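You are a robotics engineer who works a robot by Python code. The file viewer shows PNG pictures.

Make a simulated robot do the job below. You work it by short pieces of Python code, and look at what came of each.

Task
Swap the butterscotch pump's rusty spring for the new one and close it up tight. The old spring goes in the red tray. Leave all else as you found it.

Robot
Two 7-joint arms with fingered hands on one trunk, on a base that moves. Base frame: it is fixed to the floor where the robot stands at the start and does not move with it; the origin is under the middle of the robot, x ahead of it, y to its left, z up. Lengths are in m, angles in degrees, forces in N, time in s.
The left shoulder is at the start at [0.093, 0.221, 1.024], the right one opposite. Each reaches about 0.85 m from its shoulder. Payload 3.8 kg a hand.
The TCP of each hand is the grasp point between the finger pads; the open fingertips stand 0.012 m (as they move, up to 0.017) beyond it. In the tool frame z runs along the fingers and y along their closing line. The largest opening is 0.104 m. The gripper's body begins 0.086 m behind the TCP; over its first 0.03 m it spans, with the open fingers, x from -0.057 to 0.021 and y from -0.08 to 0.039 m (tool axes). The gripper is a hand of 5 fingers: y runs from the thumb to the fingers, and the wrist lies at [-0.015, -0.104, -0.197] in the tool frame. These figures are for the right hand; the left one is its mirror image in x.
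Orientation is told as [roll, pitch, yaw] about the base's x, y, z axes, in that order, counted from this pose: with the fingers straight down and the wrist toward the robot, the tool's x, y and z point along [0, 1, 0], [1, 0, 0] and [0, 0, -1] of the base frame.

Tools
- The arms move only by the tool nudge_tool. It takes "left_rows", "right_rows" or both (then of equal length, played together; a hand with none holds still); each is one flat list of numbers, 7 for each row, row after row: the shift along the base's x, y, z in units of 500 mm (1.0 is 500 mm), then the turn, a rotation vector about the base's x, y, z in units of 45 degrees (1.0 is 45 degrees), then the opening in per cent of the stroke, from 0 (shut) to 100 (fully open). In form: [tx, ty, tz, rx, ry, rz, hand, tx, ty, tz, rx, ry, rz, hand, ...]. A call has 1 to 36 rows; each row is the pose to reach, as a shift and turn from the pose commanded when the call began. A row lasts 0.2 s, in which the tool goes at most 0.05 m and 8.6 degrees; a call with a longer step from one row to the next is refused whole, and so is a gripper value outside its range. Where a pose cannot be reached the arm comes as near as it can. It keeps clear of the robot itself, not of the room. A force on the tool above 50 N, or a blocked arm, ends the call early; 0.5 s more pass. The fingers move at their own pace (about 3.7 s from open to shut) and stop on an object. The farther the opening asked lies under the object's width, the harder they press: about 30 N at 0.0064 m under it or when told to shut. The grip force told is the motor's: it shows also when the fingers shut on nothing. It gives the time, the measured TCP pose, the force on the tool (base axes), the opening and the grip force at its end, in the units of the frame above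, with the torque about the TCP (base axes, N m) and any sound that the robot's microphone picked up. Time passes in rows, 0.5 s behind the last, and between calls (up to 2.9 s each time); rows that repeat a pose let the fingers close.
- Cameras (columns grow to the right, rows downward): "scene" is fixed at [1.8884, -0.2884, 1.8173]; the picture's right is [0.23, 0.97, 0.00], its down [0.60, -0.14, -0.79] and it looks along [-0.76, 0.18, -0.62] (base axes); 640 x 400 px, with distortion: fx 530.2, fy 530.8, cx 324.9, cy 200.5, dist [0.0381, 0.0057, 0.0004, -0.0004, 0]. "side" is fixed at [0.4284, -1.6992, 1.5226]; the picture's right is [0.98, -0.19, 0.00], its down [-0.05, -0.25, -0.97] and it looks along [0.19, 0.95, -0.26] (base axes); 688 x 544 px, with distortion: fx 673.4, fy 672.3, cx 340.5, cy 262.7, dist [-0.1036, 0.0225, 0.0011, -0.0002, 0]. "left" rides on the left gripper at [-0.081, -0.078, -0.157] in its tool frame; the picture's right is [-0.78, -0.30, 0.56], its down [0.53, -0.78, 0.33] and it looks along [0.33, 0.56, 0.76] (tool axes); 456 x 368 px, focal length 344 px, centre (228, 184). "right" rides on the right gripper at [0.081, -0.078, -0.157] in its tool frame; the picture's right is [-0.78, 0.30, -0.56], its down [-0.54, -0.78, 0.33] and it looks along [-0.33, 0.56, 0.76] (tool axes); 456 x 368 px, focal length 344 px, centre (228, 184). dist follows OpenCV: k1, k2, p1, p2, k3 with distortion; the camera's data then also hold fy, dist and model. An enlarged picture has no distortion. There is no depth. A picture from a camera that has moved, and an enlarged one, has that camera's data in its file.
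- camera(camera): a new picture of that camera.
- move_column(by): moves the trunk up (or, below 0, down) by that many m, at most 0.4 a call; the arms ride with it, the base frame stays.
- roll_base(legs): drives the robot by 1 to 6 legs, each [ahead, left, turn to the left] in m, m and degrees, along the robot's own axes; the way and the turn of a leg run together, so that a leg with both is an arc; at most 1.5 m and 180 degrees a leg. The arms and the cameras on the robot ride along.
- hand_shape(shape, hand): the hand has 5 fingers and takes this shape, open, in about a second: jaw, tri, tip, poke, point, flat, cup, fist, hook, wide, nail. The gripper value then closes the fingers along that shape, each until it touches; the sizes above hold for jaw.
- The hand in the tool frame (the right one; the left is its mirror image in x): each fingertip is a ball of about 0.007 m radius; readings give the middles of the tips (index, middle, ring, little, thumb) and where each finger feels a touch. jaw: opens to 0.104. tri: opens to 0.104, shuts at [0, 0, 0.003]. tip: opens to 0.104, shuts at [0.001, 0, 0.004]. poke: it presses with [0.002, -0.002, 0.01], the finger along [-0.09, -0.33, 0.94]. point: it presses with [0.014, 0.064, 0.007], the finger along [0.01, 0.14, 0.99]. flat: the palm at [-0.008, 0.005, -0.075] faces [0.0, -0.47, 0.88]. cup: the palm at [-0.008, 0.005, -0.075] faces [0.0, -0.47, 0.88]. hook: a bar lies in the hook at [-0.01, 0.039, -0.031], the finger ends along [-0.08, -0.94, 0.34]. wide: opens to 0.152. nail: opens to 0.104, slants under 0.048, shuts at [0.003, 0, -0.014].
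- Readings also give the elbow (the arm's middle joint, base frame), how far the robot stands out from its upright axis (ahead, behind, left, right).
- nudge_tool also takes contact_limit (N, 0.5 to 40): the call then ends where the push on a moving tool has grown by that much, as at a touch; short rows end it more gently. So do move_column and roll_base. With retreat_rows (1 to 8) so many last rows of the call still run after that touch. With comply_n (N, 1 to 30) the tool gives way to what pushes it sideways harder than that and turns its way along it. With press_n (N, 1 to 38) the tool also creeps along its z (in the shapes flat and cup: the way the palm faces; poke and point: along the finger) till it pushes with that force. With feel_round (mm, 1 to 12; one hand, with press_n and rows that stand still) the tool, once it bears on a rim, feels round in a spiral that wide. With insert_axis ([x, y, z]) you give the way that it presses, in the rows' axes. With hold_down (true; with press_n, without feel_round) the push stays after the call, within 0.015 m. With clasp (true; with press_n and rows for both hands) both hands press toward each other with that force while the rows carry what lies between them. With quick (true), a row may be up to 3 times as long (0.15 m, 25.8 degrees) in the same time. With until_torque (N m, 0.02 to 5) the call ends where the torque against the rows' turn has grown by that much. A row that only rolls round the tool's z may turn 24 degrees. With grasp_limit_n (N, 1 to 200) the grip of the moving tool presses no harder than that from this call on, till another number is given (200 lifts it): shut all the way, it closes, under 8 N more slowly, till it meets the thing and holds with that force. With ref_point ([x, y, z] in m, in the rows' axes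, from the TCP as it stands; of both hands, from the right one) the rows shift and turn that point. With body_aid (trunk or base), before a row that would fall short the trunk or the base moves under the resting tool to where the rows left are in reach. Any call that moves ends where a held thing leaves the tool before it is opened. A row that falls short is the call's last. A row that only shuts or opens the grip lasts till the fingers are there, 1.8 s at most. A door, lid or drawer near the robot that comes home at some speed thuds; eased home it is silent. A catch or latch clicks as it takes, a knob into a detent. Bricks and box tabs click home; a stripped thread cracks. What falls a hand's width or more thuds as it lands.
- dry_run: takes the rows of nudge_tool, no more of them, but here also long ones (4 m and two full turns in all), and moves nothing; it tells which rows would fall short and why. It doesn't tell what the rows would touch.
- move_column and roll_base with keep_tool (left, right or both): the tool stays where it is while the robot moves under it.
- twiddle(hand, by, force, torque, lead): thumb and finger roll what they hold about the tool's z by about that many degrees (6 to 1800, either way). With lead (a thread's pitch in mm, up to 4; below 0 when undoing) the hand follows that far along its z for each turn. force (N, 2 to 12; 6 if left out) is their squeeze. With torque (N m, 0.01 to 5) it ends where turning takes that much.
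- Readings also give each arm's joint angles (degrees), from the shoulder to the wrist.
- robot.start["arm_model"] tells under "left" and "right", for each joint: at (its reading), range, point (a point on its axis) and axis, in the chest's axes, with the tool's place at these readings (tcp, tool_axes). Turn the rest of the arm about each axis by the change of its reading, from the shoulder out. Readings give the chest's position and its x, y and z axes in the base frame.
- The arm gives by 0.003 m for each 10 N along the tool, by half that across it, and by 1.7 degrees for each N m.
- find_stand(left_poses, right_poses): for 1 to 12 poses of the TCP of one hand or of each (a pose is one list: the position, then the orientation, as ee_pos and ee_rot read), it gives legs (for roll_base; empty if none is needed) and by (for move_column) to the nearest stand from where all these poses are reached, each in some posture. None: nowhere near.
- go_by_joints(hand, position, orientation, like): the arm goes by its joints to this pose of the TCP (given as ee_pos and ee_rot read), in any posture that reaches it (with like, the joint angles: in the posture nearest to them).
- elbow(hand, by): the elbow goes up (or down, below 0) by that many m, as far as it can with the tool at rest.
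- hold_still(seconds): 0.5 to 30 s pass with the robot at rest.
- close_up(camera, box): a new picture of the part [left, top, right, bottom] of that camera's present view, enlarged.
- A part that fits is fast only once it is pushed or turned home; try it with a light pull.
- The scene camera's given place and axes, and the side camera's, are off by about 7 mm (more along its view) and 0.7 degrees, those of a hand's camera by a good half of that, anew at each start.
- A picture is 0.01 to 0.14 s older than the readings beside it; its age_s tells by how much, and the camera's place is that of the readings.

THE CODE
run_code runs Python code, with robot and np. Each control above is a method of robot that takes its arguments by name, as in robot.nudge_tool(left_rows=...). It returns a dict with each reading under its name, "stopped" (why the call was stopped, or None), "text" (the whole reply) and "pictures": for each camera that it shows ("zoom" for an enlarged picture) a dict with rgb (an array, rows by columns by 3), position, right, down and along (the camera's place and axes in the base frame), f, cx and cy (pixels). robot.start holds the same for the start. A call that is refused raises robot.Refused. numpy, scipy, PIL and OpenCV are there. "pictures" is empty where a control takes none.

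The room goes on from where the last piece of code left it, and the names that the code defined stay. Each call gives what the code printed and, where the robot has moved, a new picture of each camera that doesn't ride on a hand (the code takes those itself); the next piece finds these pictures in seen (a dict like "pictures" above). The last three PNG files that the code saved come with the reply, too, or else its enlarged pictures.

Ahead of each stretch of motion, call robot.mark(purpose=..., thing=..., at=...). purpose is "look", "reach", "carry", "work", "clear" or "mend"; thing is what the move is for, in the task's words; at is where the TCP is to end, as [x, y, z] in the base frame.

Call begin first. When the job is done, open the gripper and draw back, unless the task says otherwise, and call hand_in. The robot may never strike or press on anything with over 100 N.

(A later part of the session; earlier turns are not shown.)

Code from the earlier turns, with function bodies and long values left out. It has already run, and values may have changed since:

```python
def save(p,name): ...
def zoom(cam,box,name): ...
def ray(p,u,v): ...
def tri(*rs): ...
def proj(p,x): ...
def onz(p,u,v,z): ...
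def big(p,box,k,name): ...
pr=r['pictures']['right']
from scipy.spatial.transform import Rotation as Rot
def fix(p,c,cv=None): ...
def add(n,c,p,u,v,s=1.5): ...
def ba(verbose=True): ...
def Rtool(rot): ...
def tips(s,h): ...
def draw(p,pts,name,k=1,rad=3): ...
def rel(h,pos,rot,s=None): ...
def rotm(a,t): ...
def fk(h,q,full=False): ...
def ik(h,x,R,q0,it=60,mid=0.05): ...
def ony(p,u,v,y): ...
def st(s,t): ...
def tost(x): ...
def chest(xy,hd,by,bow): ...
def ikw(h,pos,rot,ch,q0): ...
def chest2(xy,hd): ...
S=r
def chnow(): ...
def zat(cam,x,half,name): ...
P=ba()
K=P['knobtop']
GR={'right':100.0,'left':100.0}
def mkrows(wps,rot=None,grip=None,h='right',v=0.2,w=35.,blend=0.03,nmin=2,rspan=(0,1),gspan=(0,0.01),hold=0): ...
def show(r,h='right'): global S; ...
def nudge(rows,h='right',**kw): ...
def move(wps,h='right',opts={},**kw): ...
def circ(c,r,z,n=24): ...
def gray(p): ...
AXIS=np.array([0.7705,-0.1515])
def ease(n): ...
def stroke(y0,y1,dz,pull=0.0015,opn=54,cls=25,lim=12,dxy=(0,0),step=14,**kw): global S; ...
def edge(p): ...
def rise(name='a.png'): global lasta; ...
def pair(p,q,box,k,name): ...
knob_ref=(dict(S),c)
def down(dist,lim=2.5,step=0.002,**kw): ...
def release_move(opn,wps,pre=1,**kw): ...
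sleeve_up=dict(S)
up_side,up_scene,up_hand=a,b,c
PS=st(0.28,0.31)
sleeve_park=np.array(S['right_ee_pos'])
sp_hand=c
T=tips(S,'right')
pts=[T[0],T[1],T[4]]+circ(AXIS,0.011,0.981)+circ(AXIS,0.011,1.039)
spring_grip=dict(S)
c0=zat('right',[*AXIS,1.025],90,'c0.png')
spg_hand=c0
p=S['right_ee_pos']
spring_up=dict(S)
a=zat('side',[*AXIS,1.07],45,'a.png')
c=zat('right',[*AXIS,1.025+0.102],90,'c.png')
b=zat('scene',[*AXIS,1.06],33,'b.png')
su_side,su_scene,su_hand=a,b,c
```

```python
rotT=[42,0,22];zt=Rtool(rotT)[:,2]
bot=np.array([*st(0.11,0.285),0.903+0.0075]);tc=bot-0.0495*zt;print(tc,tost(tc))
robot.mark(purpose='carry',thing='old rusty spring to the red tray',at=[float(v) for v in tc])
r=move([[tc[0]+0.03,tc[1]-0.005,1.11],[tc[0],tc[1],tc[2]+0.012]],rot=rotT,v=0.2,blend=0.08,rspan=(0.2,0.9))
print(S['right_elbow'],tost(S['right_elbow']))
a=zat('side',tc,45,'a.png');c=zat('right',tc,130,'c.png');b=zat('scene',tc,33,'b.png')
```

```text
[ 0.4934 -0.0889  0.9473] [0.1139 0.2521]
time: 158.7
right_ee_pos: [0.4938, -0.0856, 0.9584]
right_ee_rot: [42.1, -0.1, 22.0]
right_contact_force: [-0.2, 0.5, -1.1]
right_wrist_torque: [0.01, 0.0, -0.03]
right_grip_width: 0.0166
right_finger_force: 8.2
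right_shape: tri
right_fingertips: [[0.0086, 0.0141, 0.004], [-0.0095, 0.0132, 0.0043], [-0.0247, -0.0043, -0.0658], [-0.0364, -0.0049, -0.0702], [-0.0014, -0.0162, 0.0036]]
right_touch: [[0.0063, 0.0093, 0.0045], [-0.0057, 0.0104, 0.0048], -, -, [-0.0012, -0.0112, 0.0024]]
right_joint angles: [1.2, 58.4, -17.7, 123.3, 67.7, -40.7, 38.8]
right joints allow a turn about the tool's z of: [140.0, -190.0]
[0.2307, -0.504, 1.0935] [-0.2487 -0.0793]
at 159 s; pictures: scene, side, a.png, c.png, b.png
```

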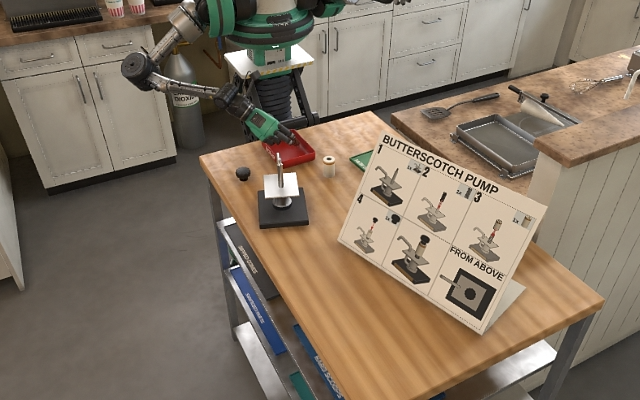

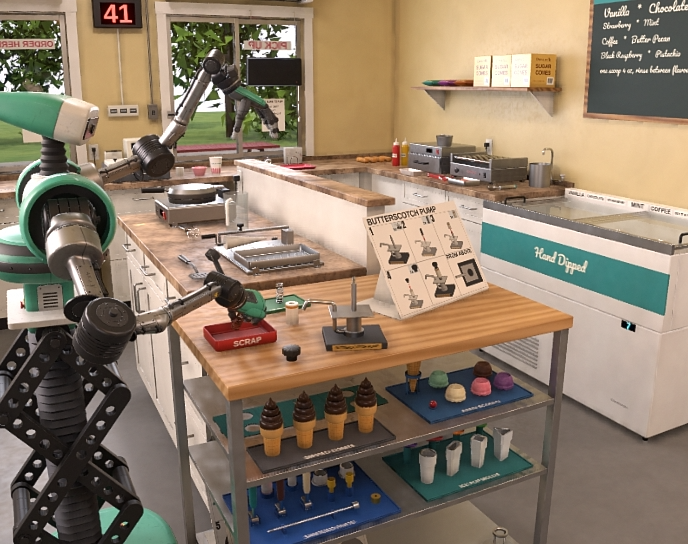

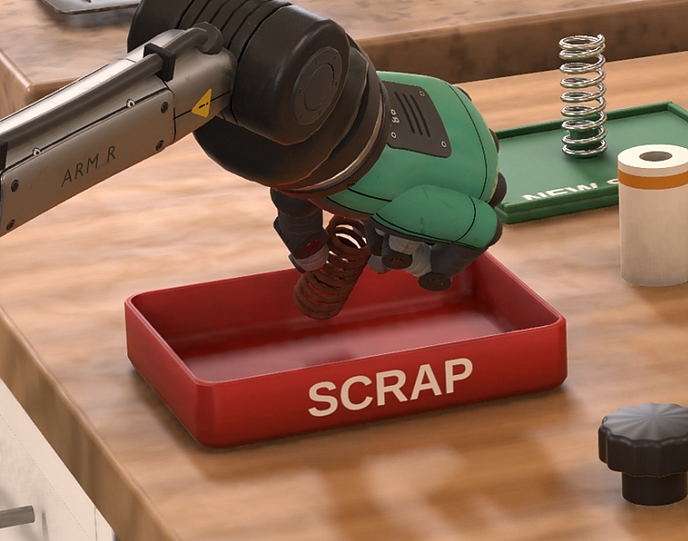

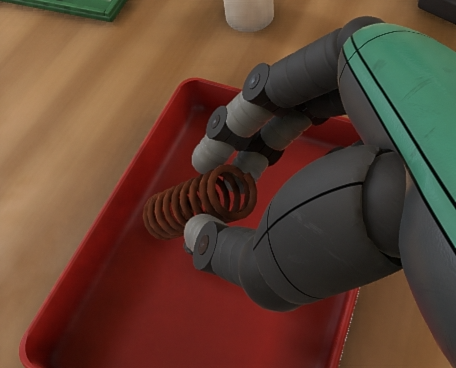

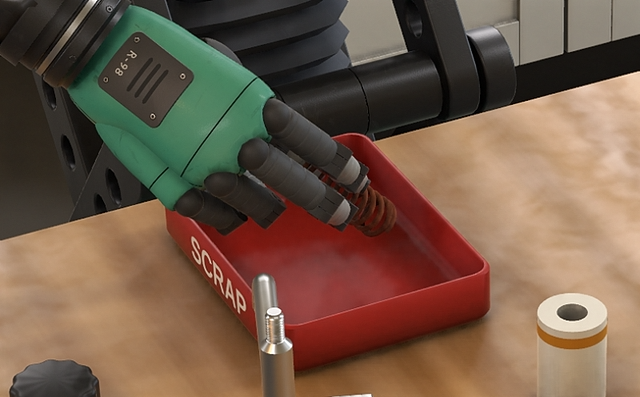

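```python
r=down(0.011,2.0,0.0028)
robot.mark(purpose='clear',thing='old rusty spring',at=S['right_ee_pos'])
r=nudge([0,0,0,0,0,0,42]*2)
a=zat('side',tc,45,'a.png');c=zat('right',tc,130,'c.png');b=zat('scene',tc,33,'b.png')
```

```text
time: 159.8
right_ee_pos: [0.4937, -0.086, 0.9496]
right_ee_rot: [42.1, -0.1, 22.0]
right_contact_force: [0.6, 0.8, -0.1]
right_wrist_torque: [-0.01, 0.0, -0.01]
right_grip_width: 0.0166
right_finger_force: 8.0
right_shape: tri
right_fingertips: [[0.0086, 0.0141, 0.004], [-0.0095, 0.0132, 0.0043], [-0.0247, -0.0043, -0.0658], [-0.0364, -0.0049, -0.0702], [-0.0014, -0.0162, 0.0036]]
right_touch: [[0.0058, 0.0089, 0.0042], [-0.0058, 0.0101, 0.004], -, -, [-0.0014, -0.0114, 0.0028]]
right_joint angles: [0.9, 57.7, -18.5, 122.3, 67.4, -39.8, 37.6]
right joints allow a turn about the tool's z of: [140.0, -190.0]
time: 161.7
right_ee_pos: [0.4937, -0.086, 0.9495]
right_ee_rot: [42.1, 0.0, 21.8]
right_contact_force: [0.1, 0.6, -0.2]
right_mean force: [-0.15, -0.32, 0.02]
right_wrist_torque: [-0.01, -0.04, -0.06]
right_grip_width: 0.0433
right_finger_force: 0.1
right_shape: tri
right_fingertips: [[0.0084, 0.0288, 0.0043], [-0.0093, 0.0283, 0.0039], [-0.0245, -0.0072, -0.0552], [-0.0351, -0.0075, -0.0637], [0.0002, -0.0302, 0.0037]]
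right_joint angles: [0.8, 57.7, -18.5, 122.3, 67.4, -39.8, 37.6]
right joints allow a turn about the tool's z of: [140.0, -190.0]
at 162 s; pictures: scene, side, a.png, c.png, b.png
```

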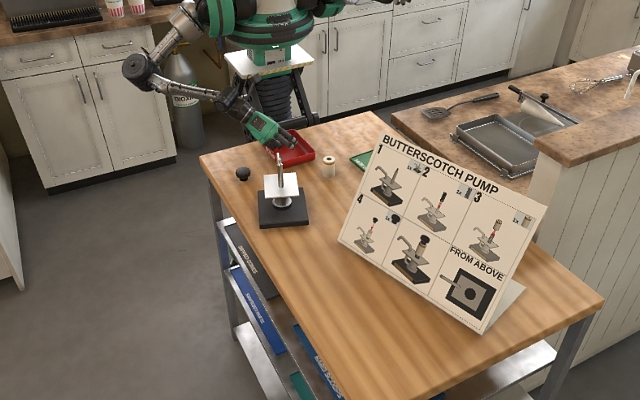

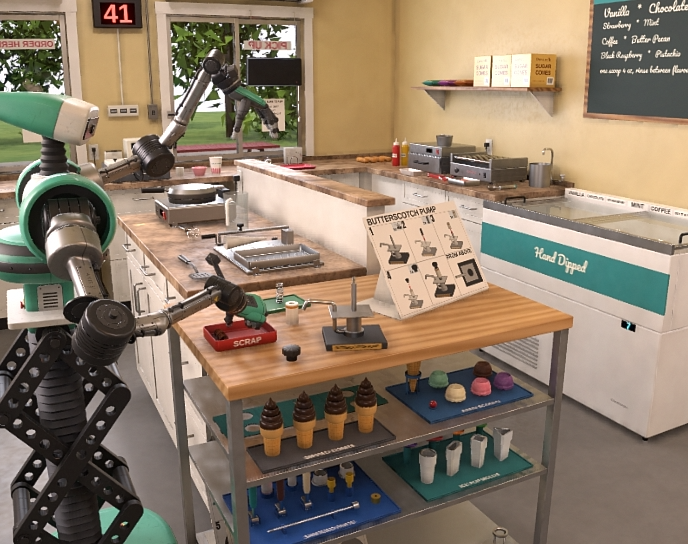

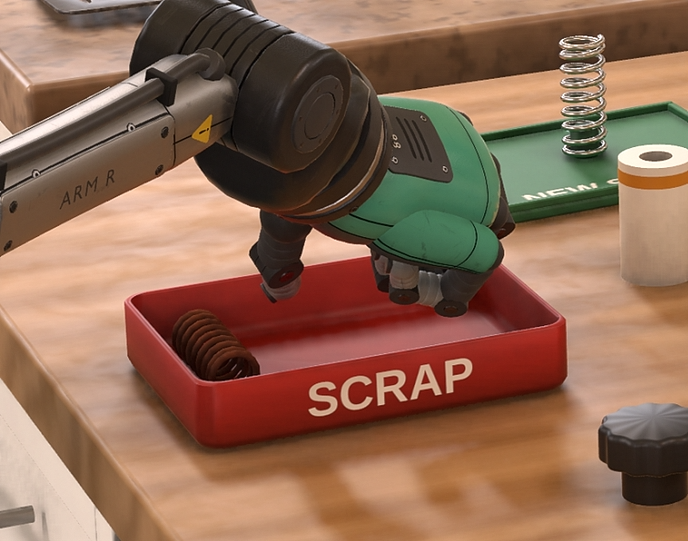

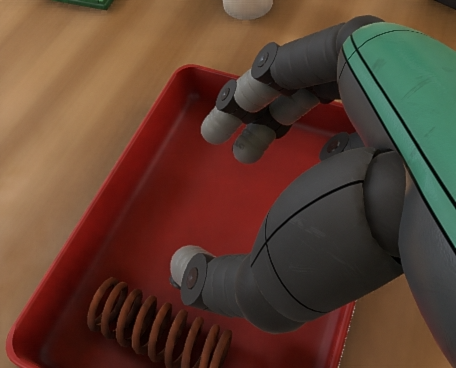

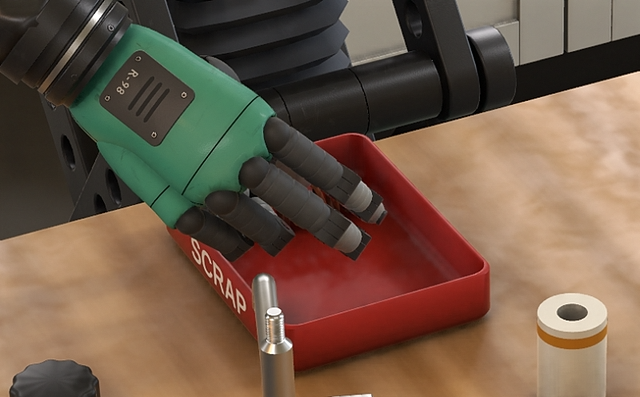

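```python
NS=P['stop'][:2].copy()
robot.mark(purpose='reach',thing='new spring',at=[*map(float,NS),0.9535])
p=S['right_ee_pos']
r=move([[p[0],p[1],1.035],[*NS,1.045],[*NS,0.99]],rot=[0,0,25],grip=42,v=0.2,blend=0.04,rspan=(0.1,0.8))
print(S['right_elbow'],tost(S['right_elbow']))
T=tips(S,'right')
a=zat('side',[*NS,0.96],45,'a.png');c=zat('right',[*NS,0.94],70,'c.png');l=zat('left',[*NS,0.94],40,'l.png')
pts=[T[0],T[1],T[4]]+circ(NS,0.011,0.905)+circ(NS,0.011,0.9625)
draw(fix(c,'right'),pts,'c.png',2,2);draw(fix(a,'side'),pts,'a.png',2,2)
```

```text
time: 165.9
right_ee_pos: [0.6227, 0.1705, 0.9887]
right_ee_rot: [0.1, 0.0, 25.6]
right_contact_force: [-0.6, -0.3, 0.6]
right_wrist_torque: [0.01, 0.0, -0.02]
right_grip_width: 0.0433
right_finger_force: 0.1
right_shape: tri
right_fingertips: [[0.0084, 0.0288, 0.0043], [-0.0093, 0.0283, 0.0039], [-0.0245, -0.0072, -0.0552], [-0.0358, -0.0094, -0.0621], [0.0002, -0.0302, 0.0037]]
right_joint angles: [64.9, 0.1, -59.4, 65.3, 26.4, -74.9, 43.5]
right joints allow a turn about the tool's z of: [50.0, -70.0]
[0.3929, -0.1841, 1.1329] [-0.0081  0.1867]
at 166 s; pictures: scene, side, l.png, c.png, a.png
```

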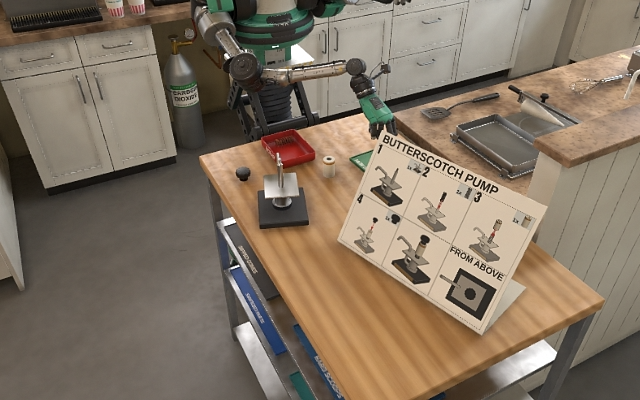

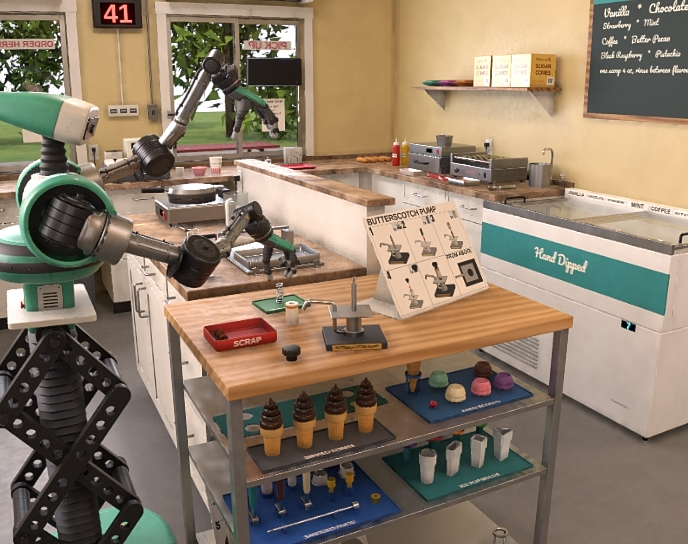

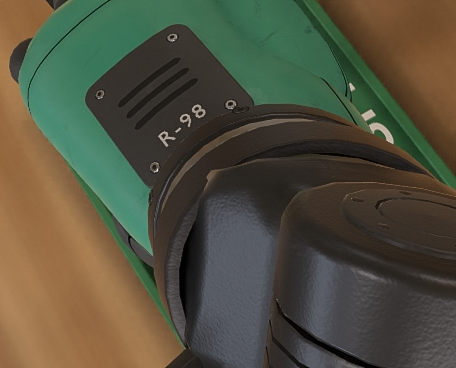

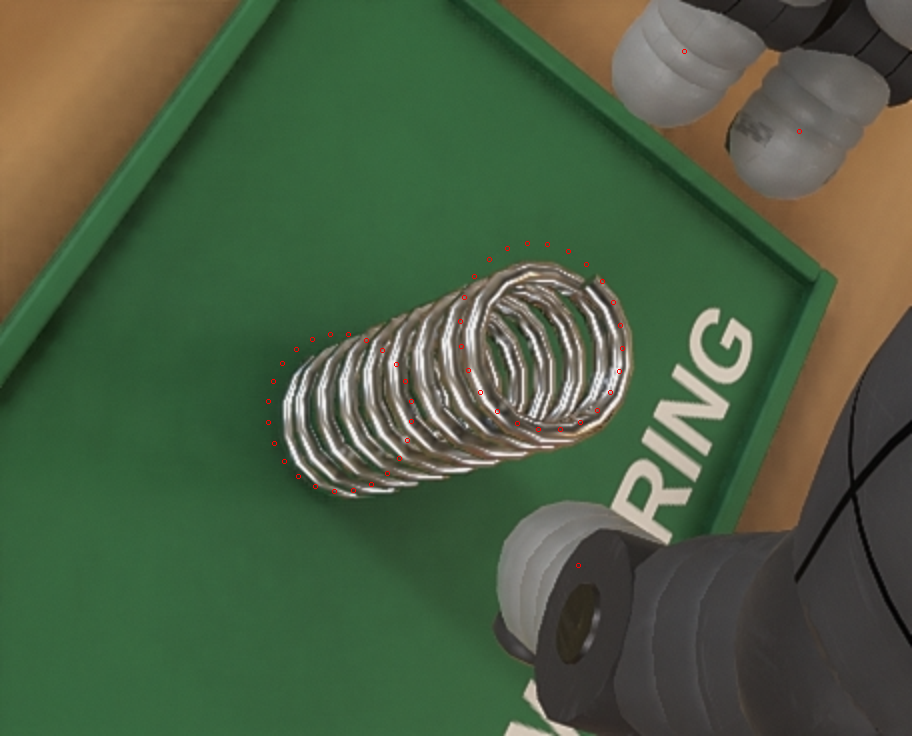

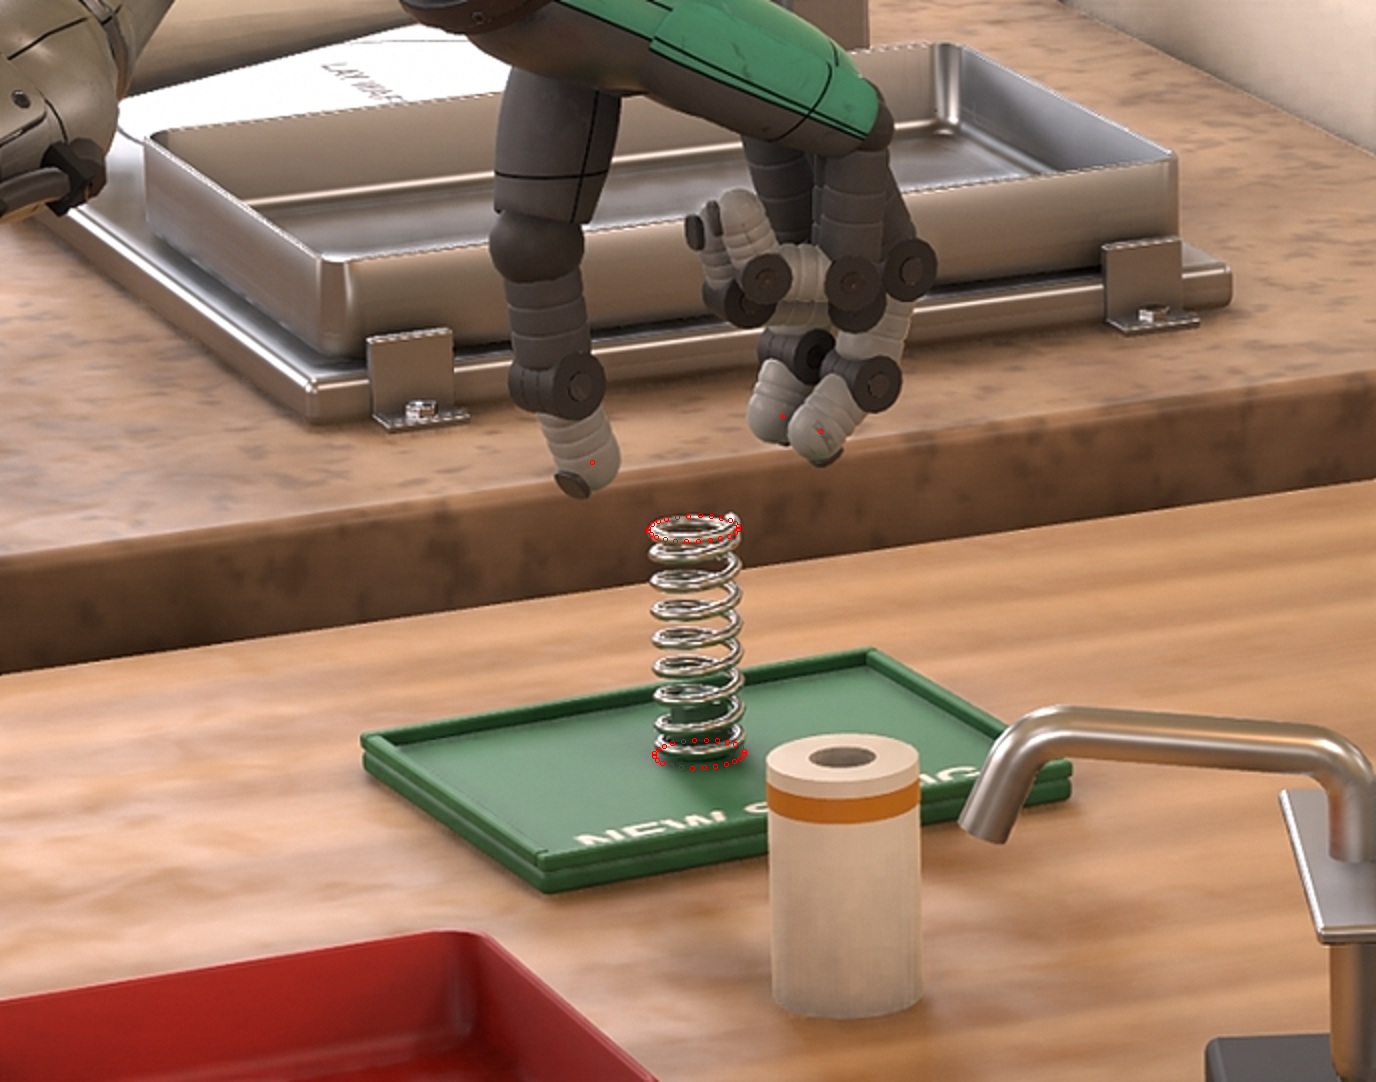

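```python
prs=[(robot.start,pr),(knob_ref[0],knob_ref[1]),(sleeve_up,up_hand),(spring_grip,spg_hand),(spring_up,su_hand),(S,c)]
Rs=[];ts=[]
for s_,p_ in prs:
    Rt=Rtool(s_['right_ee_rot']);Rs.append(Rt.T@np.array([p_['right'],p_['down'],p_['along']]).T);ts.append(Rt.T@(p_['position']-np.array(s_['right_ee_pos'])))
print(np.array(ts));RC=Rot.from_matrix(np.array(Rs)).mean().as_matrix();TC=np.array([0.081,-0.078,-0.157])
def intool(p):
    q=dict(p);q['position']=TC;q['right'],q['down'],q['along']=RC.T;return fix(q,'right')
x=onz(intool(c),549/2,349/2,0.9887-0.9625);print('new spring top in tool',x)
x2=onz(intool(c),352/2,421/2,0.9887-0.907);print('bottom',x2)
print('old spring top in tool when held',onz(intool(su_hand),254,177,-0.0075))
off=Rtool(S['right_ee_rot'])@np.array([x[0],x[1]+0.001,0]);print(off)
p=np.array(S['right_ee_pos'])+off
r=move([[p[0],p[1],0.975],[p[0],p[1],0.955]],v=0.08,grip=36,hold=1)
c=zat('right',[*NS,0.951],90,'c.png')
draw(intool(c),circ([0,-0.001],0.011,-0.0075)+circ([0,-0.001],0.011,0.048),'c.png',2,2)
draw(intool(su_hand),circ([0,-0.001],0.011,-0.0075)+circ([0,-0.001],0.011,0.048),'d.png',2,2)
```

```text
[[ 0.0826 -0.0759 -0.1577]
 [ 0.0794 -0.0779 -0.1579]
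 [ 0.0824 -0.0791 -0.1569]
 [ 0.0818 -0.0767 -0.1574]
 [ 0.083  -0.0752 -0.1572]
 [ 0.0822 -0.0785 -0.1573]]
new spring top in tool [ 0.0006 -0.0014  0.0262]
bottom [ 0.0005 -0.0014  0.0817]
old spring top in tool when held [-0.001  -0.0022 -0.0075]
[-0.0007  0.0003  0.    ]
time: 167.0
right_ee_pos: [0.6199, 0.1728, 0.9544]
right_ee_rot: [0.1, 0.0, 25.6]
right_contact_force: [-0.4, 0.4, 0.0]
right_wrist_torque: [0.03, 0.03, 0.01]
right_grip_width: 0.037
right_finger_force: 0.0
right_shape: tri
right_fingertips: [[0.0086, 0.0263, 0.0036], [-0.009, 0.0259, 0.0043], [-0.0245, -0.0072, -0.0552], [-0.0371, -0.0078, -0.0612], [0.0, -0.0269, 0.0032]]
right_joint angles: [63.1, -0.1, -61.9, 62.7, 25.6, -70.6, 44.7]
right joints allow a turn about the tool's z of: [50.0, -70.0]
at 167 s; pictures: scene, side, c.png, d.png
```

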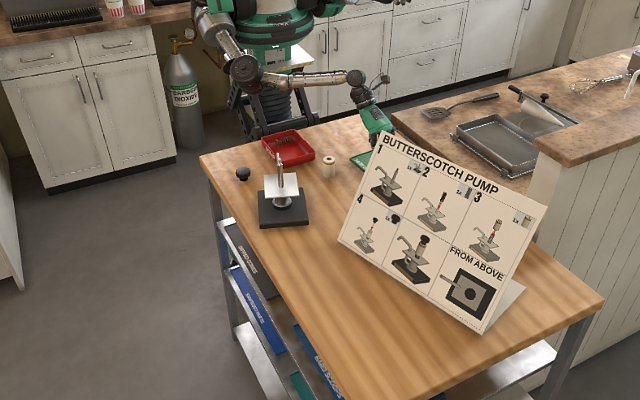

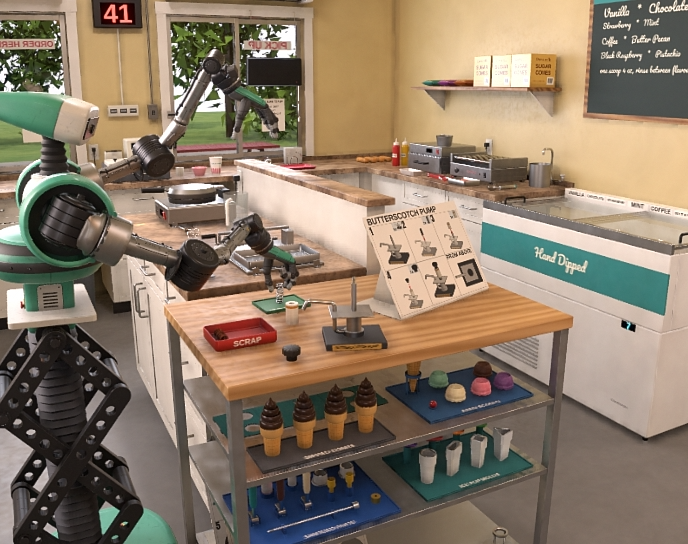

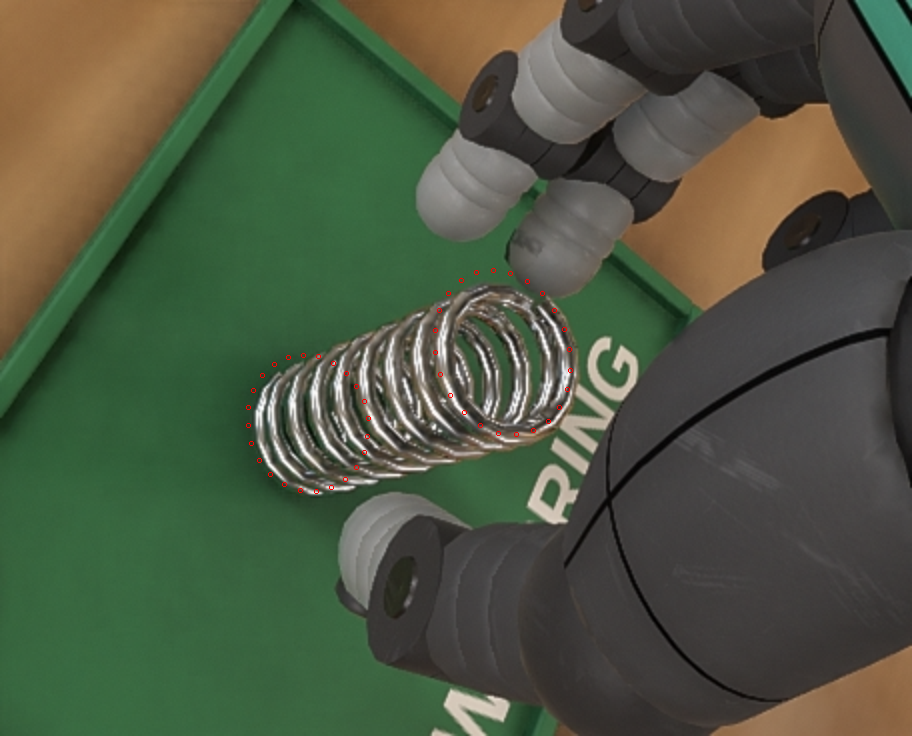

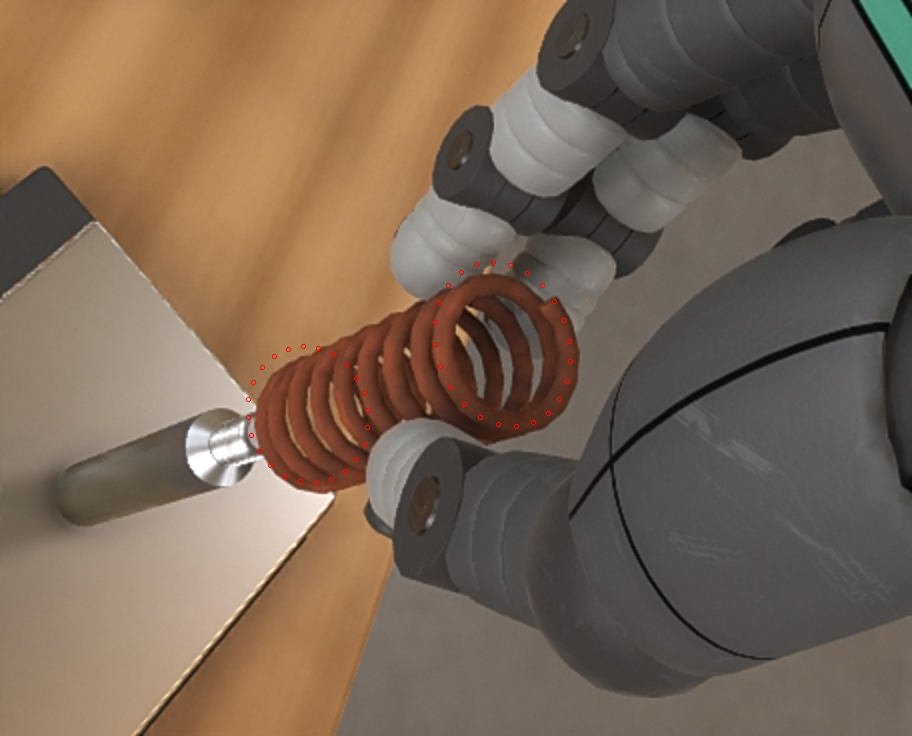

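```python
r=nudge([0,0,0,0,0,0,8]*3,grasp_limit_n=8)
robot.mark(purpose='carry',thing='new spring onto the pump rod',at=[0.7717,-0.1512,1.029])
p=S['right_ee_pos']
r=move([[p[0],p[1],1.06],[0.73,-0.06,1.14],[0.7717,-0.1512,1.14],[0.7717,-0.1512,1.124]],rot=[0,0,15],v=0.17,blend=0.05,rspan=(0.3,0.9),hold=1)
a=zat('side',[*AXIS,1.07],45,'a.png');c=zat('right',[*AXIS,1.12],90,'c.png');b=zat('scene',[*AXIS,1.06],33,'b.png')
big(a,(250,60,440,350),3,'a.png');big(b,(240,0,400,270),3,'b.png')
```

```text
time: 168.5
right_ee_pos: [0.62, 0.1727, 0.9545]
right_ee_rot: [0.2, -0.1, 25.6]
right_contact_force: [-0.3, 0.1, 0.2]
right_mean force: [-0.13, -0.1, -0.03]
right_wrist_torque: [0.01, 0.0, -0.02]
right_grip_width: 0.0188
right_finger_force: 7.9
right_shape: tri
right_fingertips: [[0.0087, 0.0151, 0.0039], [-0.0093, 0.0154, 0.0027], [-0.0234, -0.0067, -0.062], [-0.0363, -0.0072, -0.0678], [0.0001, -0.0157, 0.0018]]
right_touch: [[0.0063, 0.01, 0.0039], [-0.007, 0.0108, 0.003], -, -, [0.0007, -0.0103, 0.0024]]
right_joint angles: [63.1, 0.0, -61.8, 62.7, 25.6, -70.6, 44.8]
right joints allow a turn about the tool's z of: [50.0, -70.0]
time: 173.0
right_ee_pos: [0.7725, -0.1513, 1.1243]
right_ee_rot: [-0.1, 0.1, 14.8]
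right_contact_force: [0.7, 0.1, -0.1]
right_wrist_torque: [0.01, -0.03, 0.02]
right_grip_width: 0.0168
right_finger_force: 7.9
right_shape: tri
right_fingertips: [[0.0087, 0.0151, 0.0039], [-0.0092, 0.0149, 0.0046], [-0.0249, -0.004, -0.0651], [-0.0365, -0.0056, -0.0703], [0.0004, -0.0155, 0.0031]]
right_touch: [[0.0065, 0.0116, 0.0047], [-0.006, 0.0106, 0.0039], -, -, [-0.0005, -0.0101, 0.0029]]
right_joint angles: [71.8, 33.0, -39.9, 69.6, 44.4, -82.2, 18.9]
right joints allow a turn about the tool's z of: [80.0, -60.0]
at 173 s; pictures: scene, side, c.png, a.png, b.png
```

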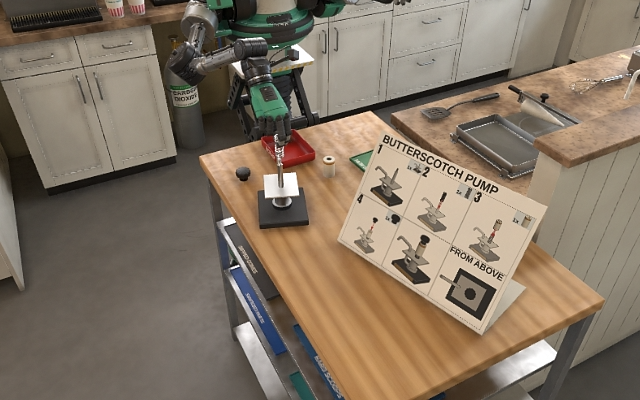

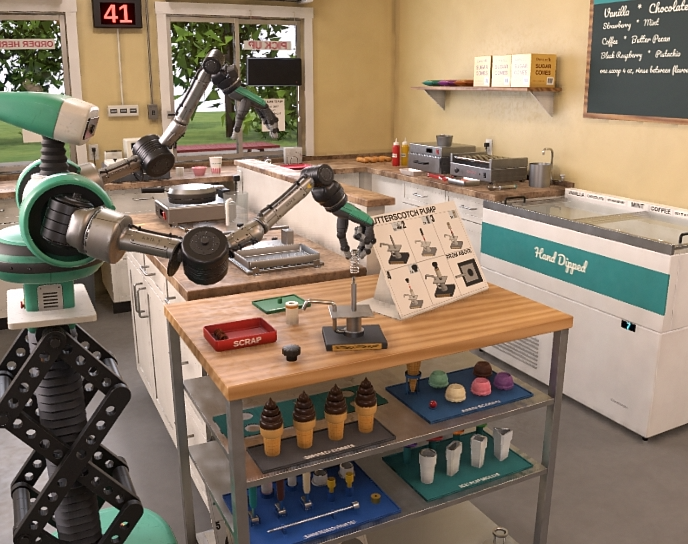

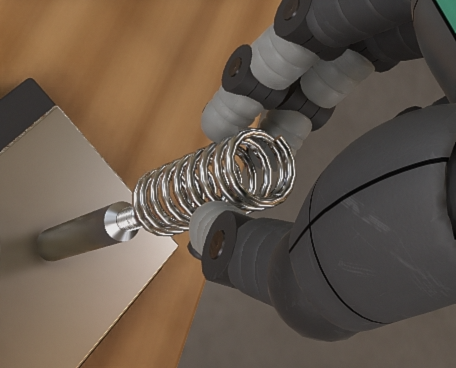

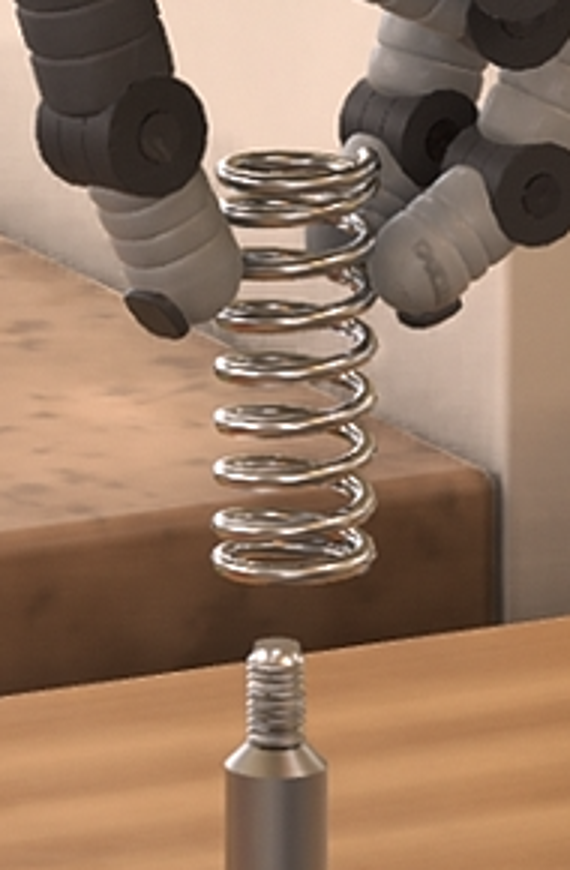

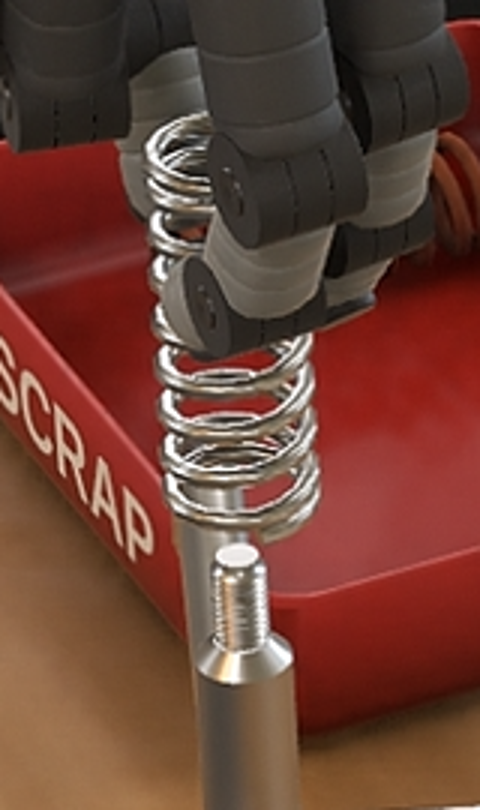

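```python
def insert(dxy,first,dist,lim,step=0.005,slow=0.008):
    rows=[];g=GR['right']
    for u in (0.5,1): rows+=[u*dxy[0]/0.5,u*dxy[1]/0.5,-u*first/0.5,0,0,0,g]
    z=first
    while z<dist-1e-6:
        z=min(dist,z+(step if z<dist-slow-step else 0.002))
        rows+=[dxy[0]/0.5,dxy[1]/0.5,-z/0.5,0,0,0,g]
    return nudge(rows,contact_limit=lim)
robot.mark(purpose='carry',thing='new spring onto the pump rod',at=[0.7697,-0.152,1.026])
r=insert([-0.0029,-0.0008],0.008,0.102,3.0)
a=zat('side',K-[0,0,0.05],45,'a.png');big(a,(230,140,460,430),3,'a.png');c=zat('right',[*AXIS,1.02],90,'c.png');b=zat('scene',[*AXIS,1.02],33,'b.png')
```

```text
time: 178.3
right_ee_pos: [0.769, -0.1512, 1.0279]
right_ee_rot: [-0.1, 0.1, 14.8]
right_contact_force: [0.8, -0.2, 1.1]
right_wrist_torque: [-0.02, -0.02, -0.02]
right_grip_width: 0.0175
right_finger_force: 7.9
right_shape: tri
right_fingertips: [[0.0087, 0.0151, 0.0039], [-0.0092, 0.0149, 0.0046], [-0.0249, -0.004, -0.0651], [-0.0365, -0.0056, -0.0703], [-0.0011, -0.0147, 0.0023]]
right_touch: [[0.0061, 0.0116, 0.004], [-0.0069, 0.0114, 0.0051], -, -, [-0.0001, -0.0103, 0.0023]]
right_joint angles: [61.7, 35.1, -42.1, 72.0, 42.6, -72.3, 21.6]
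right joints allow a turn about the tool's z of: [80.0, -60.0]
stopped in row 24 (right hand): the force on the tool changed by as much as was asked; the commanded pose now lies on the row's line, as far along as the tool got
at 178 s; pictures: scene, side, a.png, c.png, b.png
```

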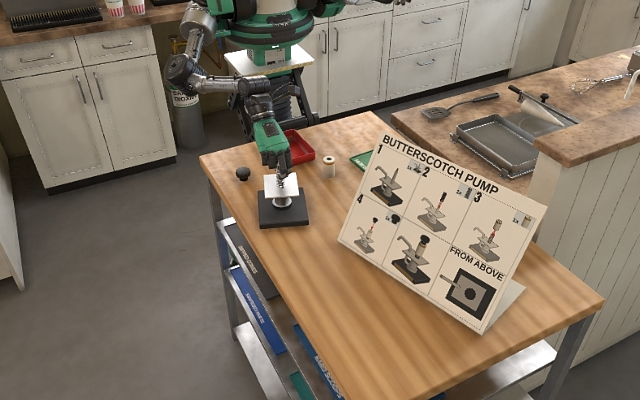

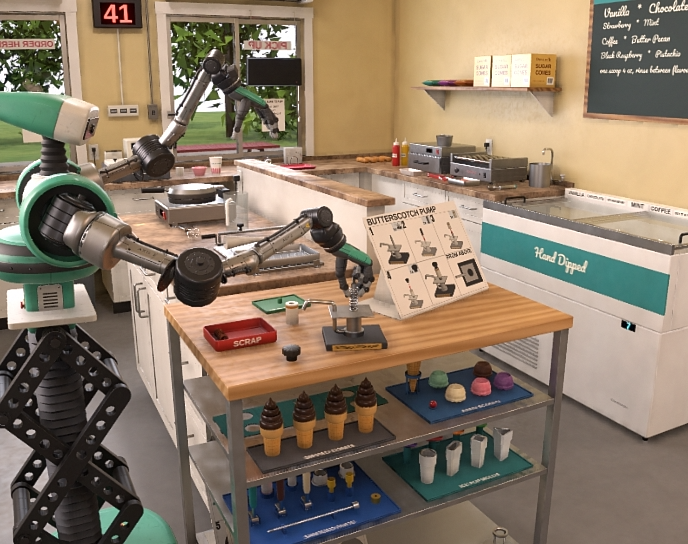

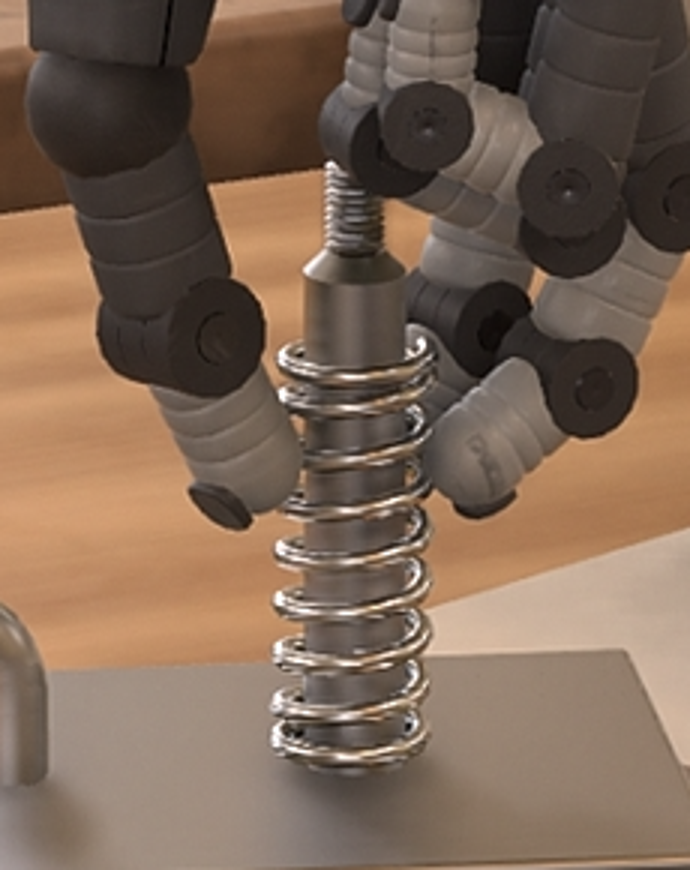

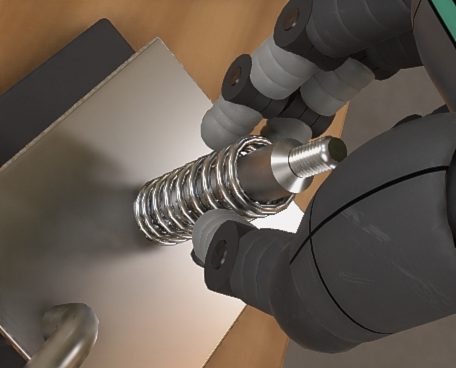

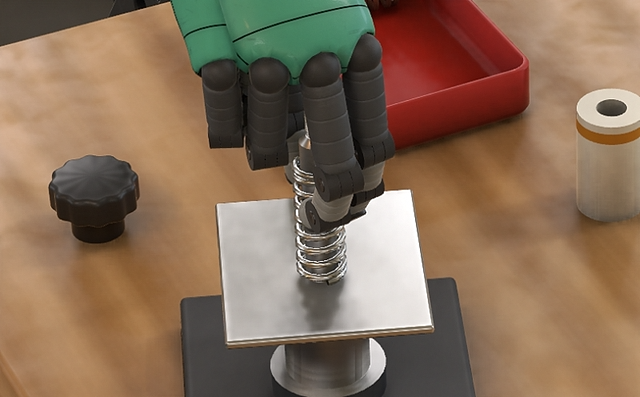

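```python
robot.mark(purpose='clear',thing='new spring',at=S['right_ee_pos'])
r=nudge([0,0,0,0,0,0,36])
p=S['right_ee_pos'];SPX=np.array([0.6365,0.0107])
robot.mark(purpose='reach',thing='white sleeve',at=[*map(float,SPX),0.941])
r=move([[p[0],p[1],1.125],[*SPX,1.09],[*SPX,0.985]],rot=[0,0,15],grip=50,v=0.2,blend=0.045)
c=zat('right',[*SPX,0.94],80,'c.png');zz=S['right_ee_pos'][2]
draw(intool(c),circ([0,-0.002],0.017,zz-0.9565)+circ([0,-0.002],0.017,zz-0.90),'c.png',2,2)
draw(intool(sp_hand),circ([0,-0.002],0.017,0.94-0.9565)+circ([0,-0.002],0.017,0.94-0.90),'d.png',2,2)
a=zat('side',K-[0,0,0.05],45,'a.png');big(a,(230,140,460,430),3,'a.png')
```

```text
time: 180.0
right_ee_pos: [0.769, -0.1512, 1.0274]
right_ee_rot: [-0.1, 0.1, 14.8]
right_contact_force: [0.7, 0.3, -0.9]
right_mean force: [-0.03, -0.29, 0.35]
right_wrist_torque: [0.0, -0.04, 0.02]
right_grip_width: 0.0375
right_finger_force: 0.1
right_shape: tri
right_fingertips: [[0.0094, 0.0259, 0.0042], [-0.009, 0.0245, 0.0034], [-0.025, -0.0064, -0.0559], [-0.0361, -0.0083, -0.063], [0.0, -0.0255, 0.0032]]
right_joint angles: [61.6, 35.1, -42.1, 71.9, 42.6, -72.3, 21.6]
right joints allow a turn about the tool's z of: [80.0, -60.0]
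time: 183.4
right_ee_pos: [0.6361, 0.0103, 0.9839]
right_ee_rot: [-0.1, 0.2, 14.8]
right_contact_force: [0.0, -0.8, 0.3]
right_wrist_torque: [-0.01, 0.03, 0.01]
right_grip_width: 0.0506
right_finger_force: 0.0
right_shape: tri
right_fingertips: [[0.009, 0.032, 0.0031], [-0.0089, 0.0326, 0.0041], [-0.0248, -0.0071, -0.0542], [-0.0353, -0.0077, -0.0606], [-0.0005, -0.0338, 0.0027]]
right_joint angles: [55.3, 25.3, -54.0, 92.6, 27.6, -82.8, 49.5]
right joints allow a turn about the tool's z of: [100.0, -110.0]
at 183 s; pictures: scene, side, c.png, d.png, a.png
```

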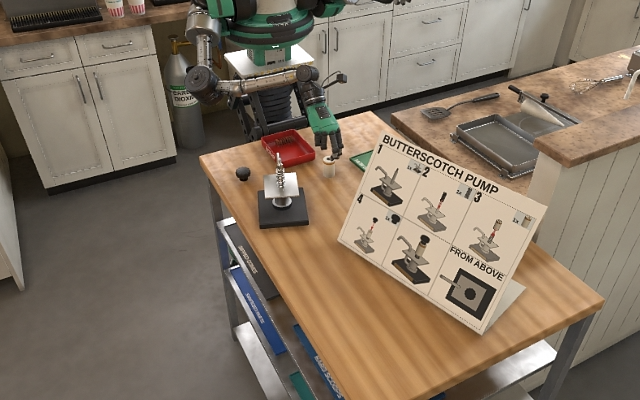

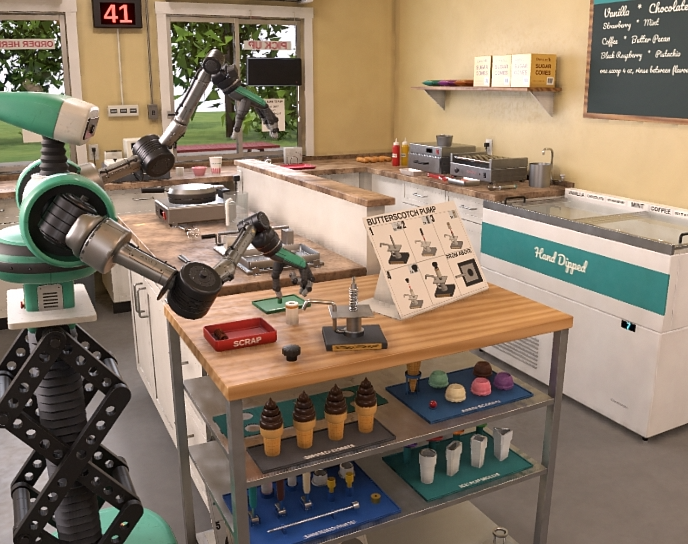

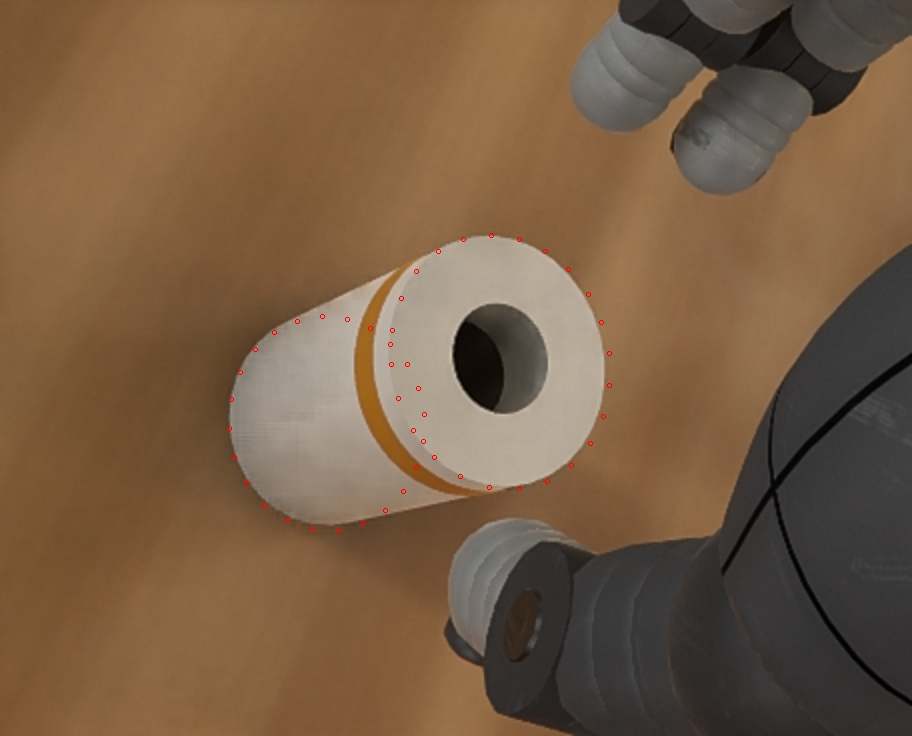

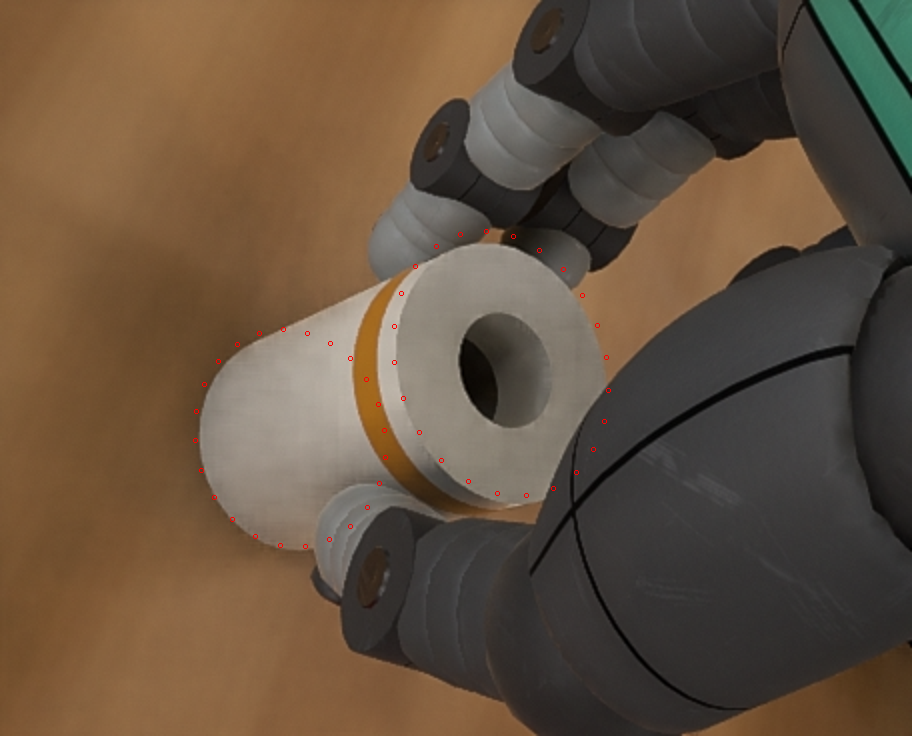

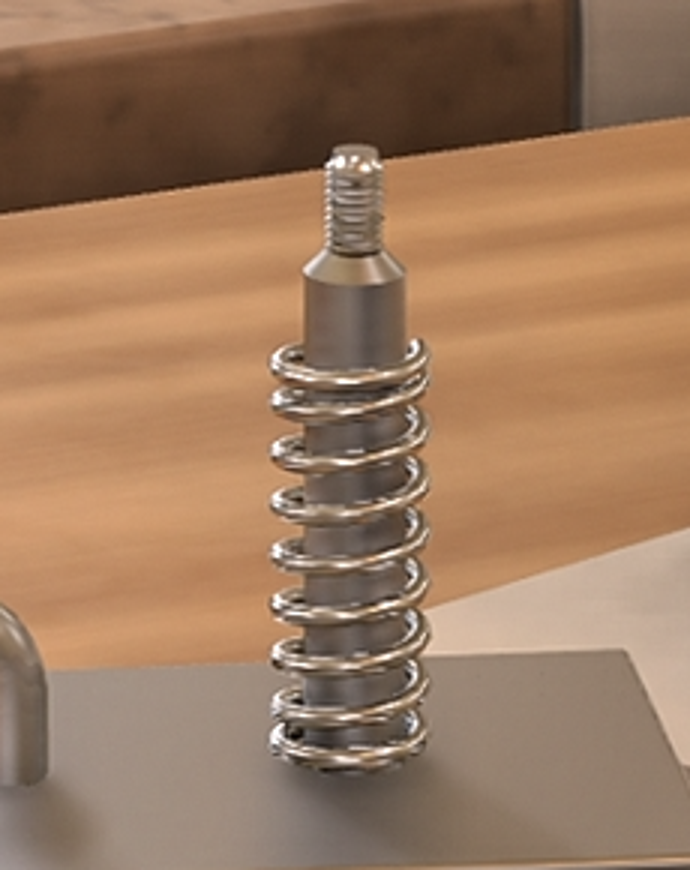

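```python
p=S['right_ee_pos']
rows=mkrows([[p[0]-0.0003,p[1],0.940]],v=0.08);rows+=(rows[-7:-1]+[50]);rows+=(rows[-7:-1]+[18])*3
r=nudge(rows,grasp_limit_n=10)
robot.mark(purpose='carry',thing='white sleeve onto the pump',at=[0.7707,-0.1517,1.038])
p=S['right_ee_pos']
r=move([[p[0],p[1],1.07],[0.735,-0.11,1.135],[0.7707,-0.1517,1.133],[0.7707,-0.1517,1.116]],rot=[0,0,15],v=0.17,blend=0.05,hold=1)
a=zat('side',[*AXIS,1.07],45,'a.png');c=zat('right',[*AXIS,1.11],90,'c.png');b=zat('scene',[*AXIS,1.06],33,'b.png')
big(a,(240,90,450,400),3,'a.png');big(b,(240,0,400,300),3,'b.png')
```

```text
time: 186.4
right_ee_pos: [0.6353, 0.0105, 0.9401]
right_ee_rot: [-0.1, 0.2, 14.8]
right_contact_force: [0.6, 0.2, -0.3]
right_mean force: [0.07, -0.26, 0.05]
right_wrist_torque: [0.01, -0.02, -0.03]
right_grip_width: 0.0272
right_finger_force: 9.5
right_shape: tri
right_fingertips: [[0.0091, 0.0193, 0.0037], [-0.0093, 0.0194, 0.0032], [-0.0241, -0.0075, -0.0631], [-0.0363, -0.0082, -0.0677], [-0.0003, -0.0228, 0.0023]]
right_touch: [[0.0068, 0.0157, 0.0042], [-0.006, 0.0156, 0.0041], -, -, [0.0002, -0.0166, 0.0031]]
right_joint angles: [51.6, 25.0, -55.5, 90.0, 24.6, -77.6, 50.4]
right joints allow a turn about the tool's z of: [100.0, -110.0]
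time: 190.0
right_ee_pos: [0.772, -0.1515, 1.1162]
right_ee_rot: [0.2, -0.5, 14.9]
right_contact_force: [-0.4, 0.6, -0.4]
right_wrist_torque: [-0.01, -0.01, 0.03]
right_grip_width: 0.0272
right_finger_force: 9.8
right_shape: tri
right_fingertips: [[0.0091, 0.0193, 0.0037], [-0.0093, 0.0194, 0.0032], [-0.0249, -0.0055, -0.0652], [-0.0367, -0.006, -0.0703], [-0.0003, -0.0228, 0.0023]]
right_touch: [[0.0077, 0.0156, 0.0037], [-0.0061, 0.0162, 0.0044], -, -, [-0.0002, -0.0185, 0.0033]]
right_joint angles: [70.7, 33.9, -40.1, 70.7, 44.6, -81.0, 19.5]
right joints allow a turn about the tool's z of: [80.0, -60.0]
at 190 s; pictures: scene, side, c.png, a.png, b.png
```

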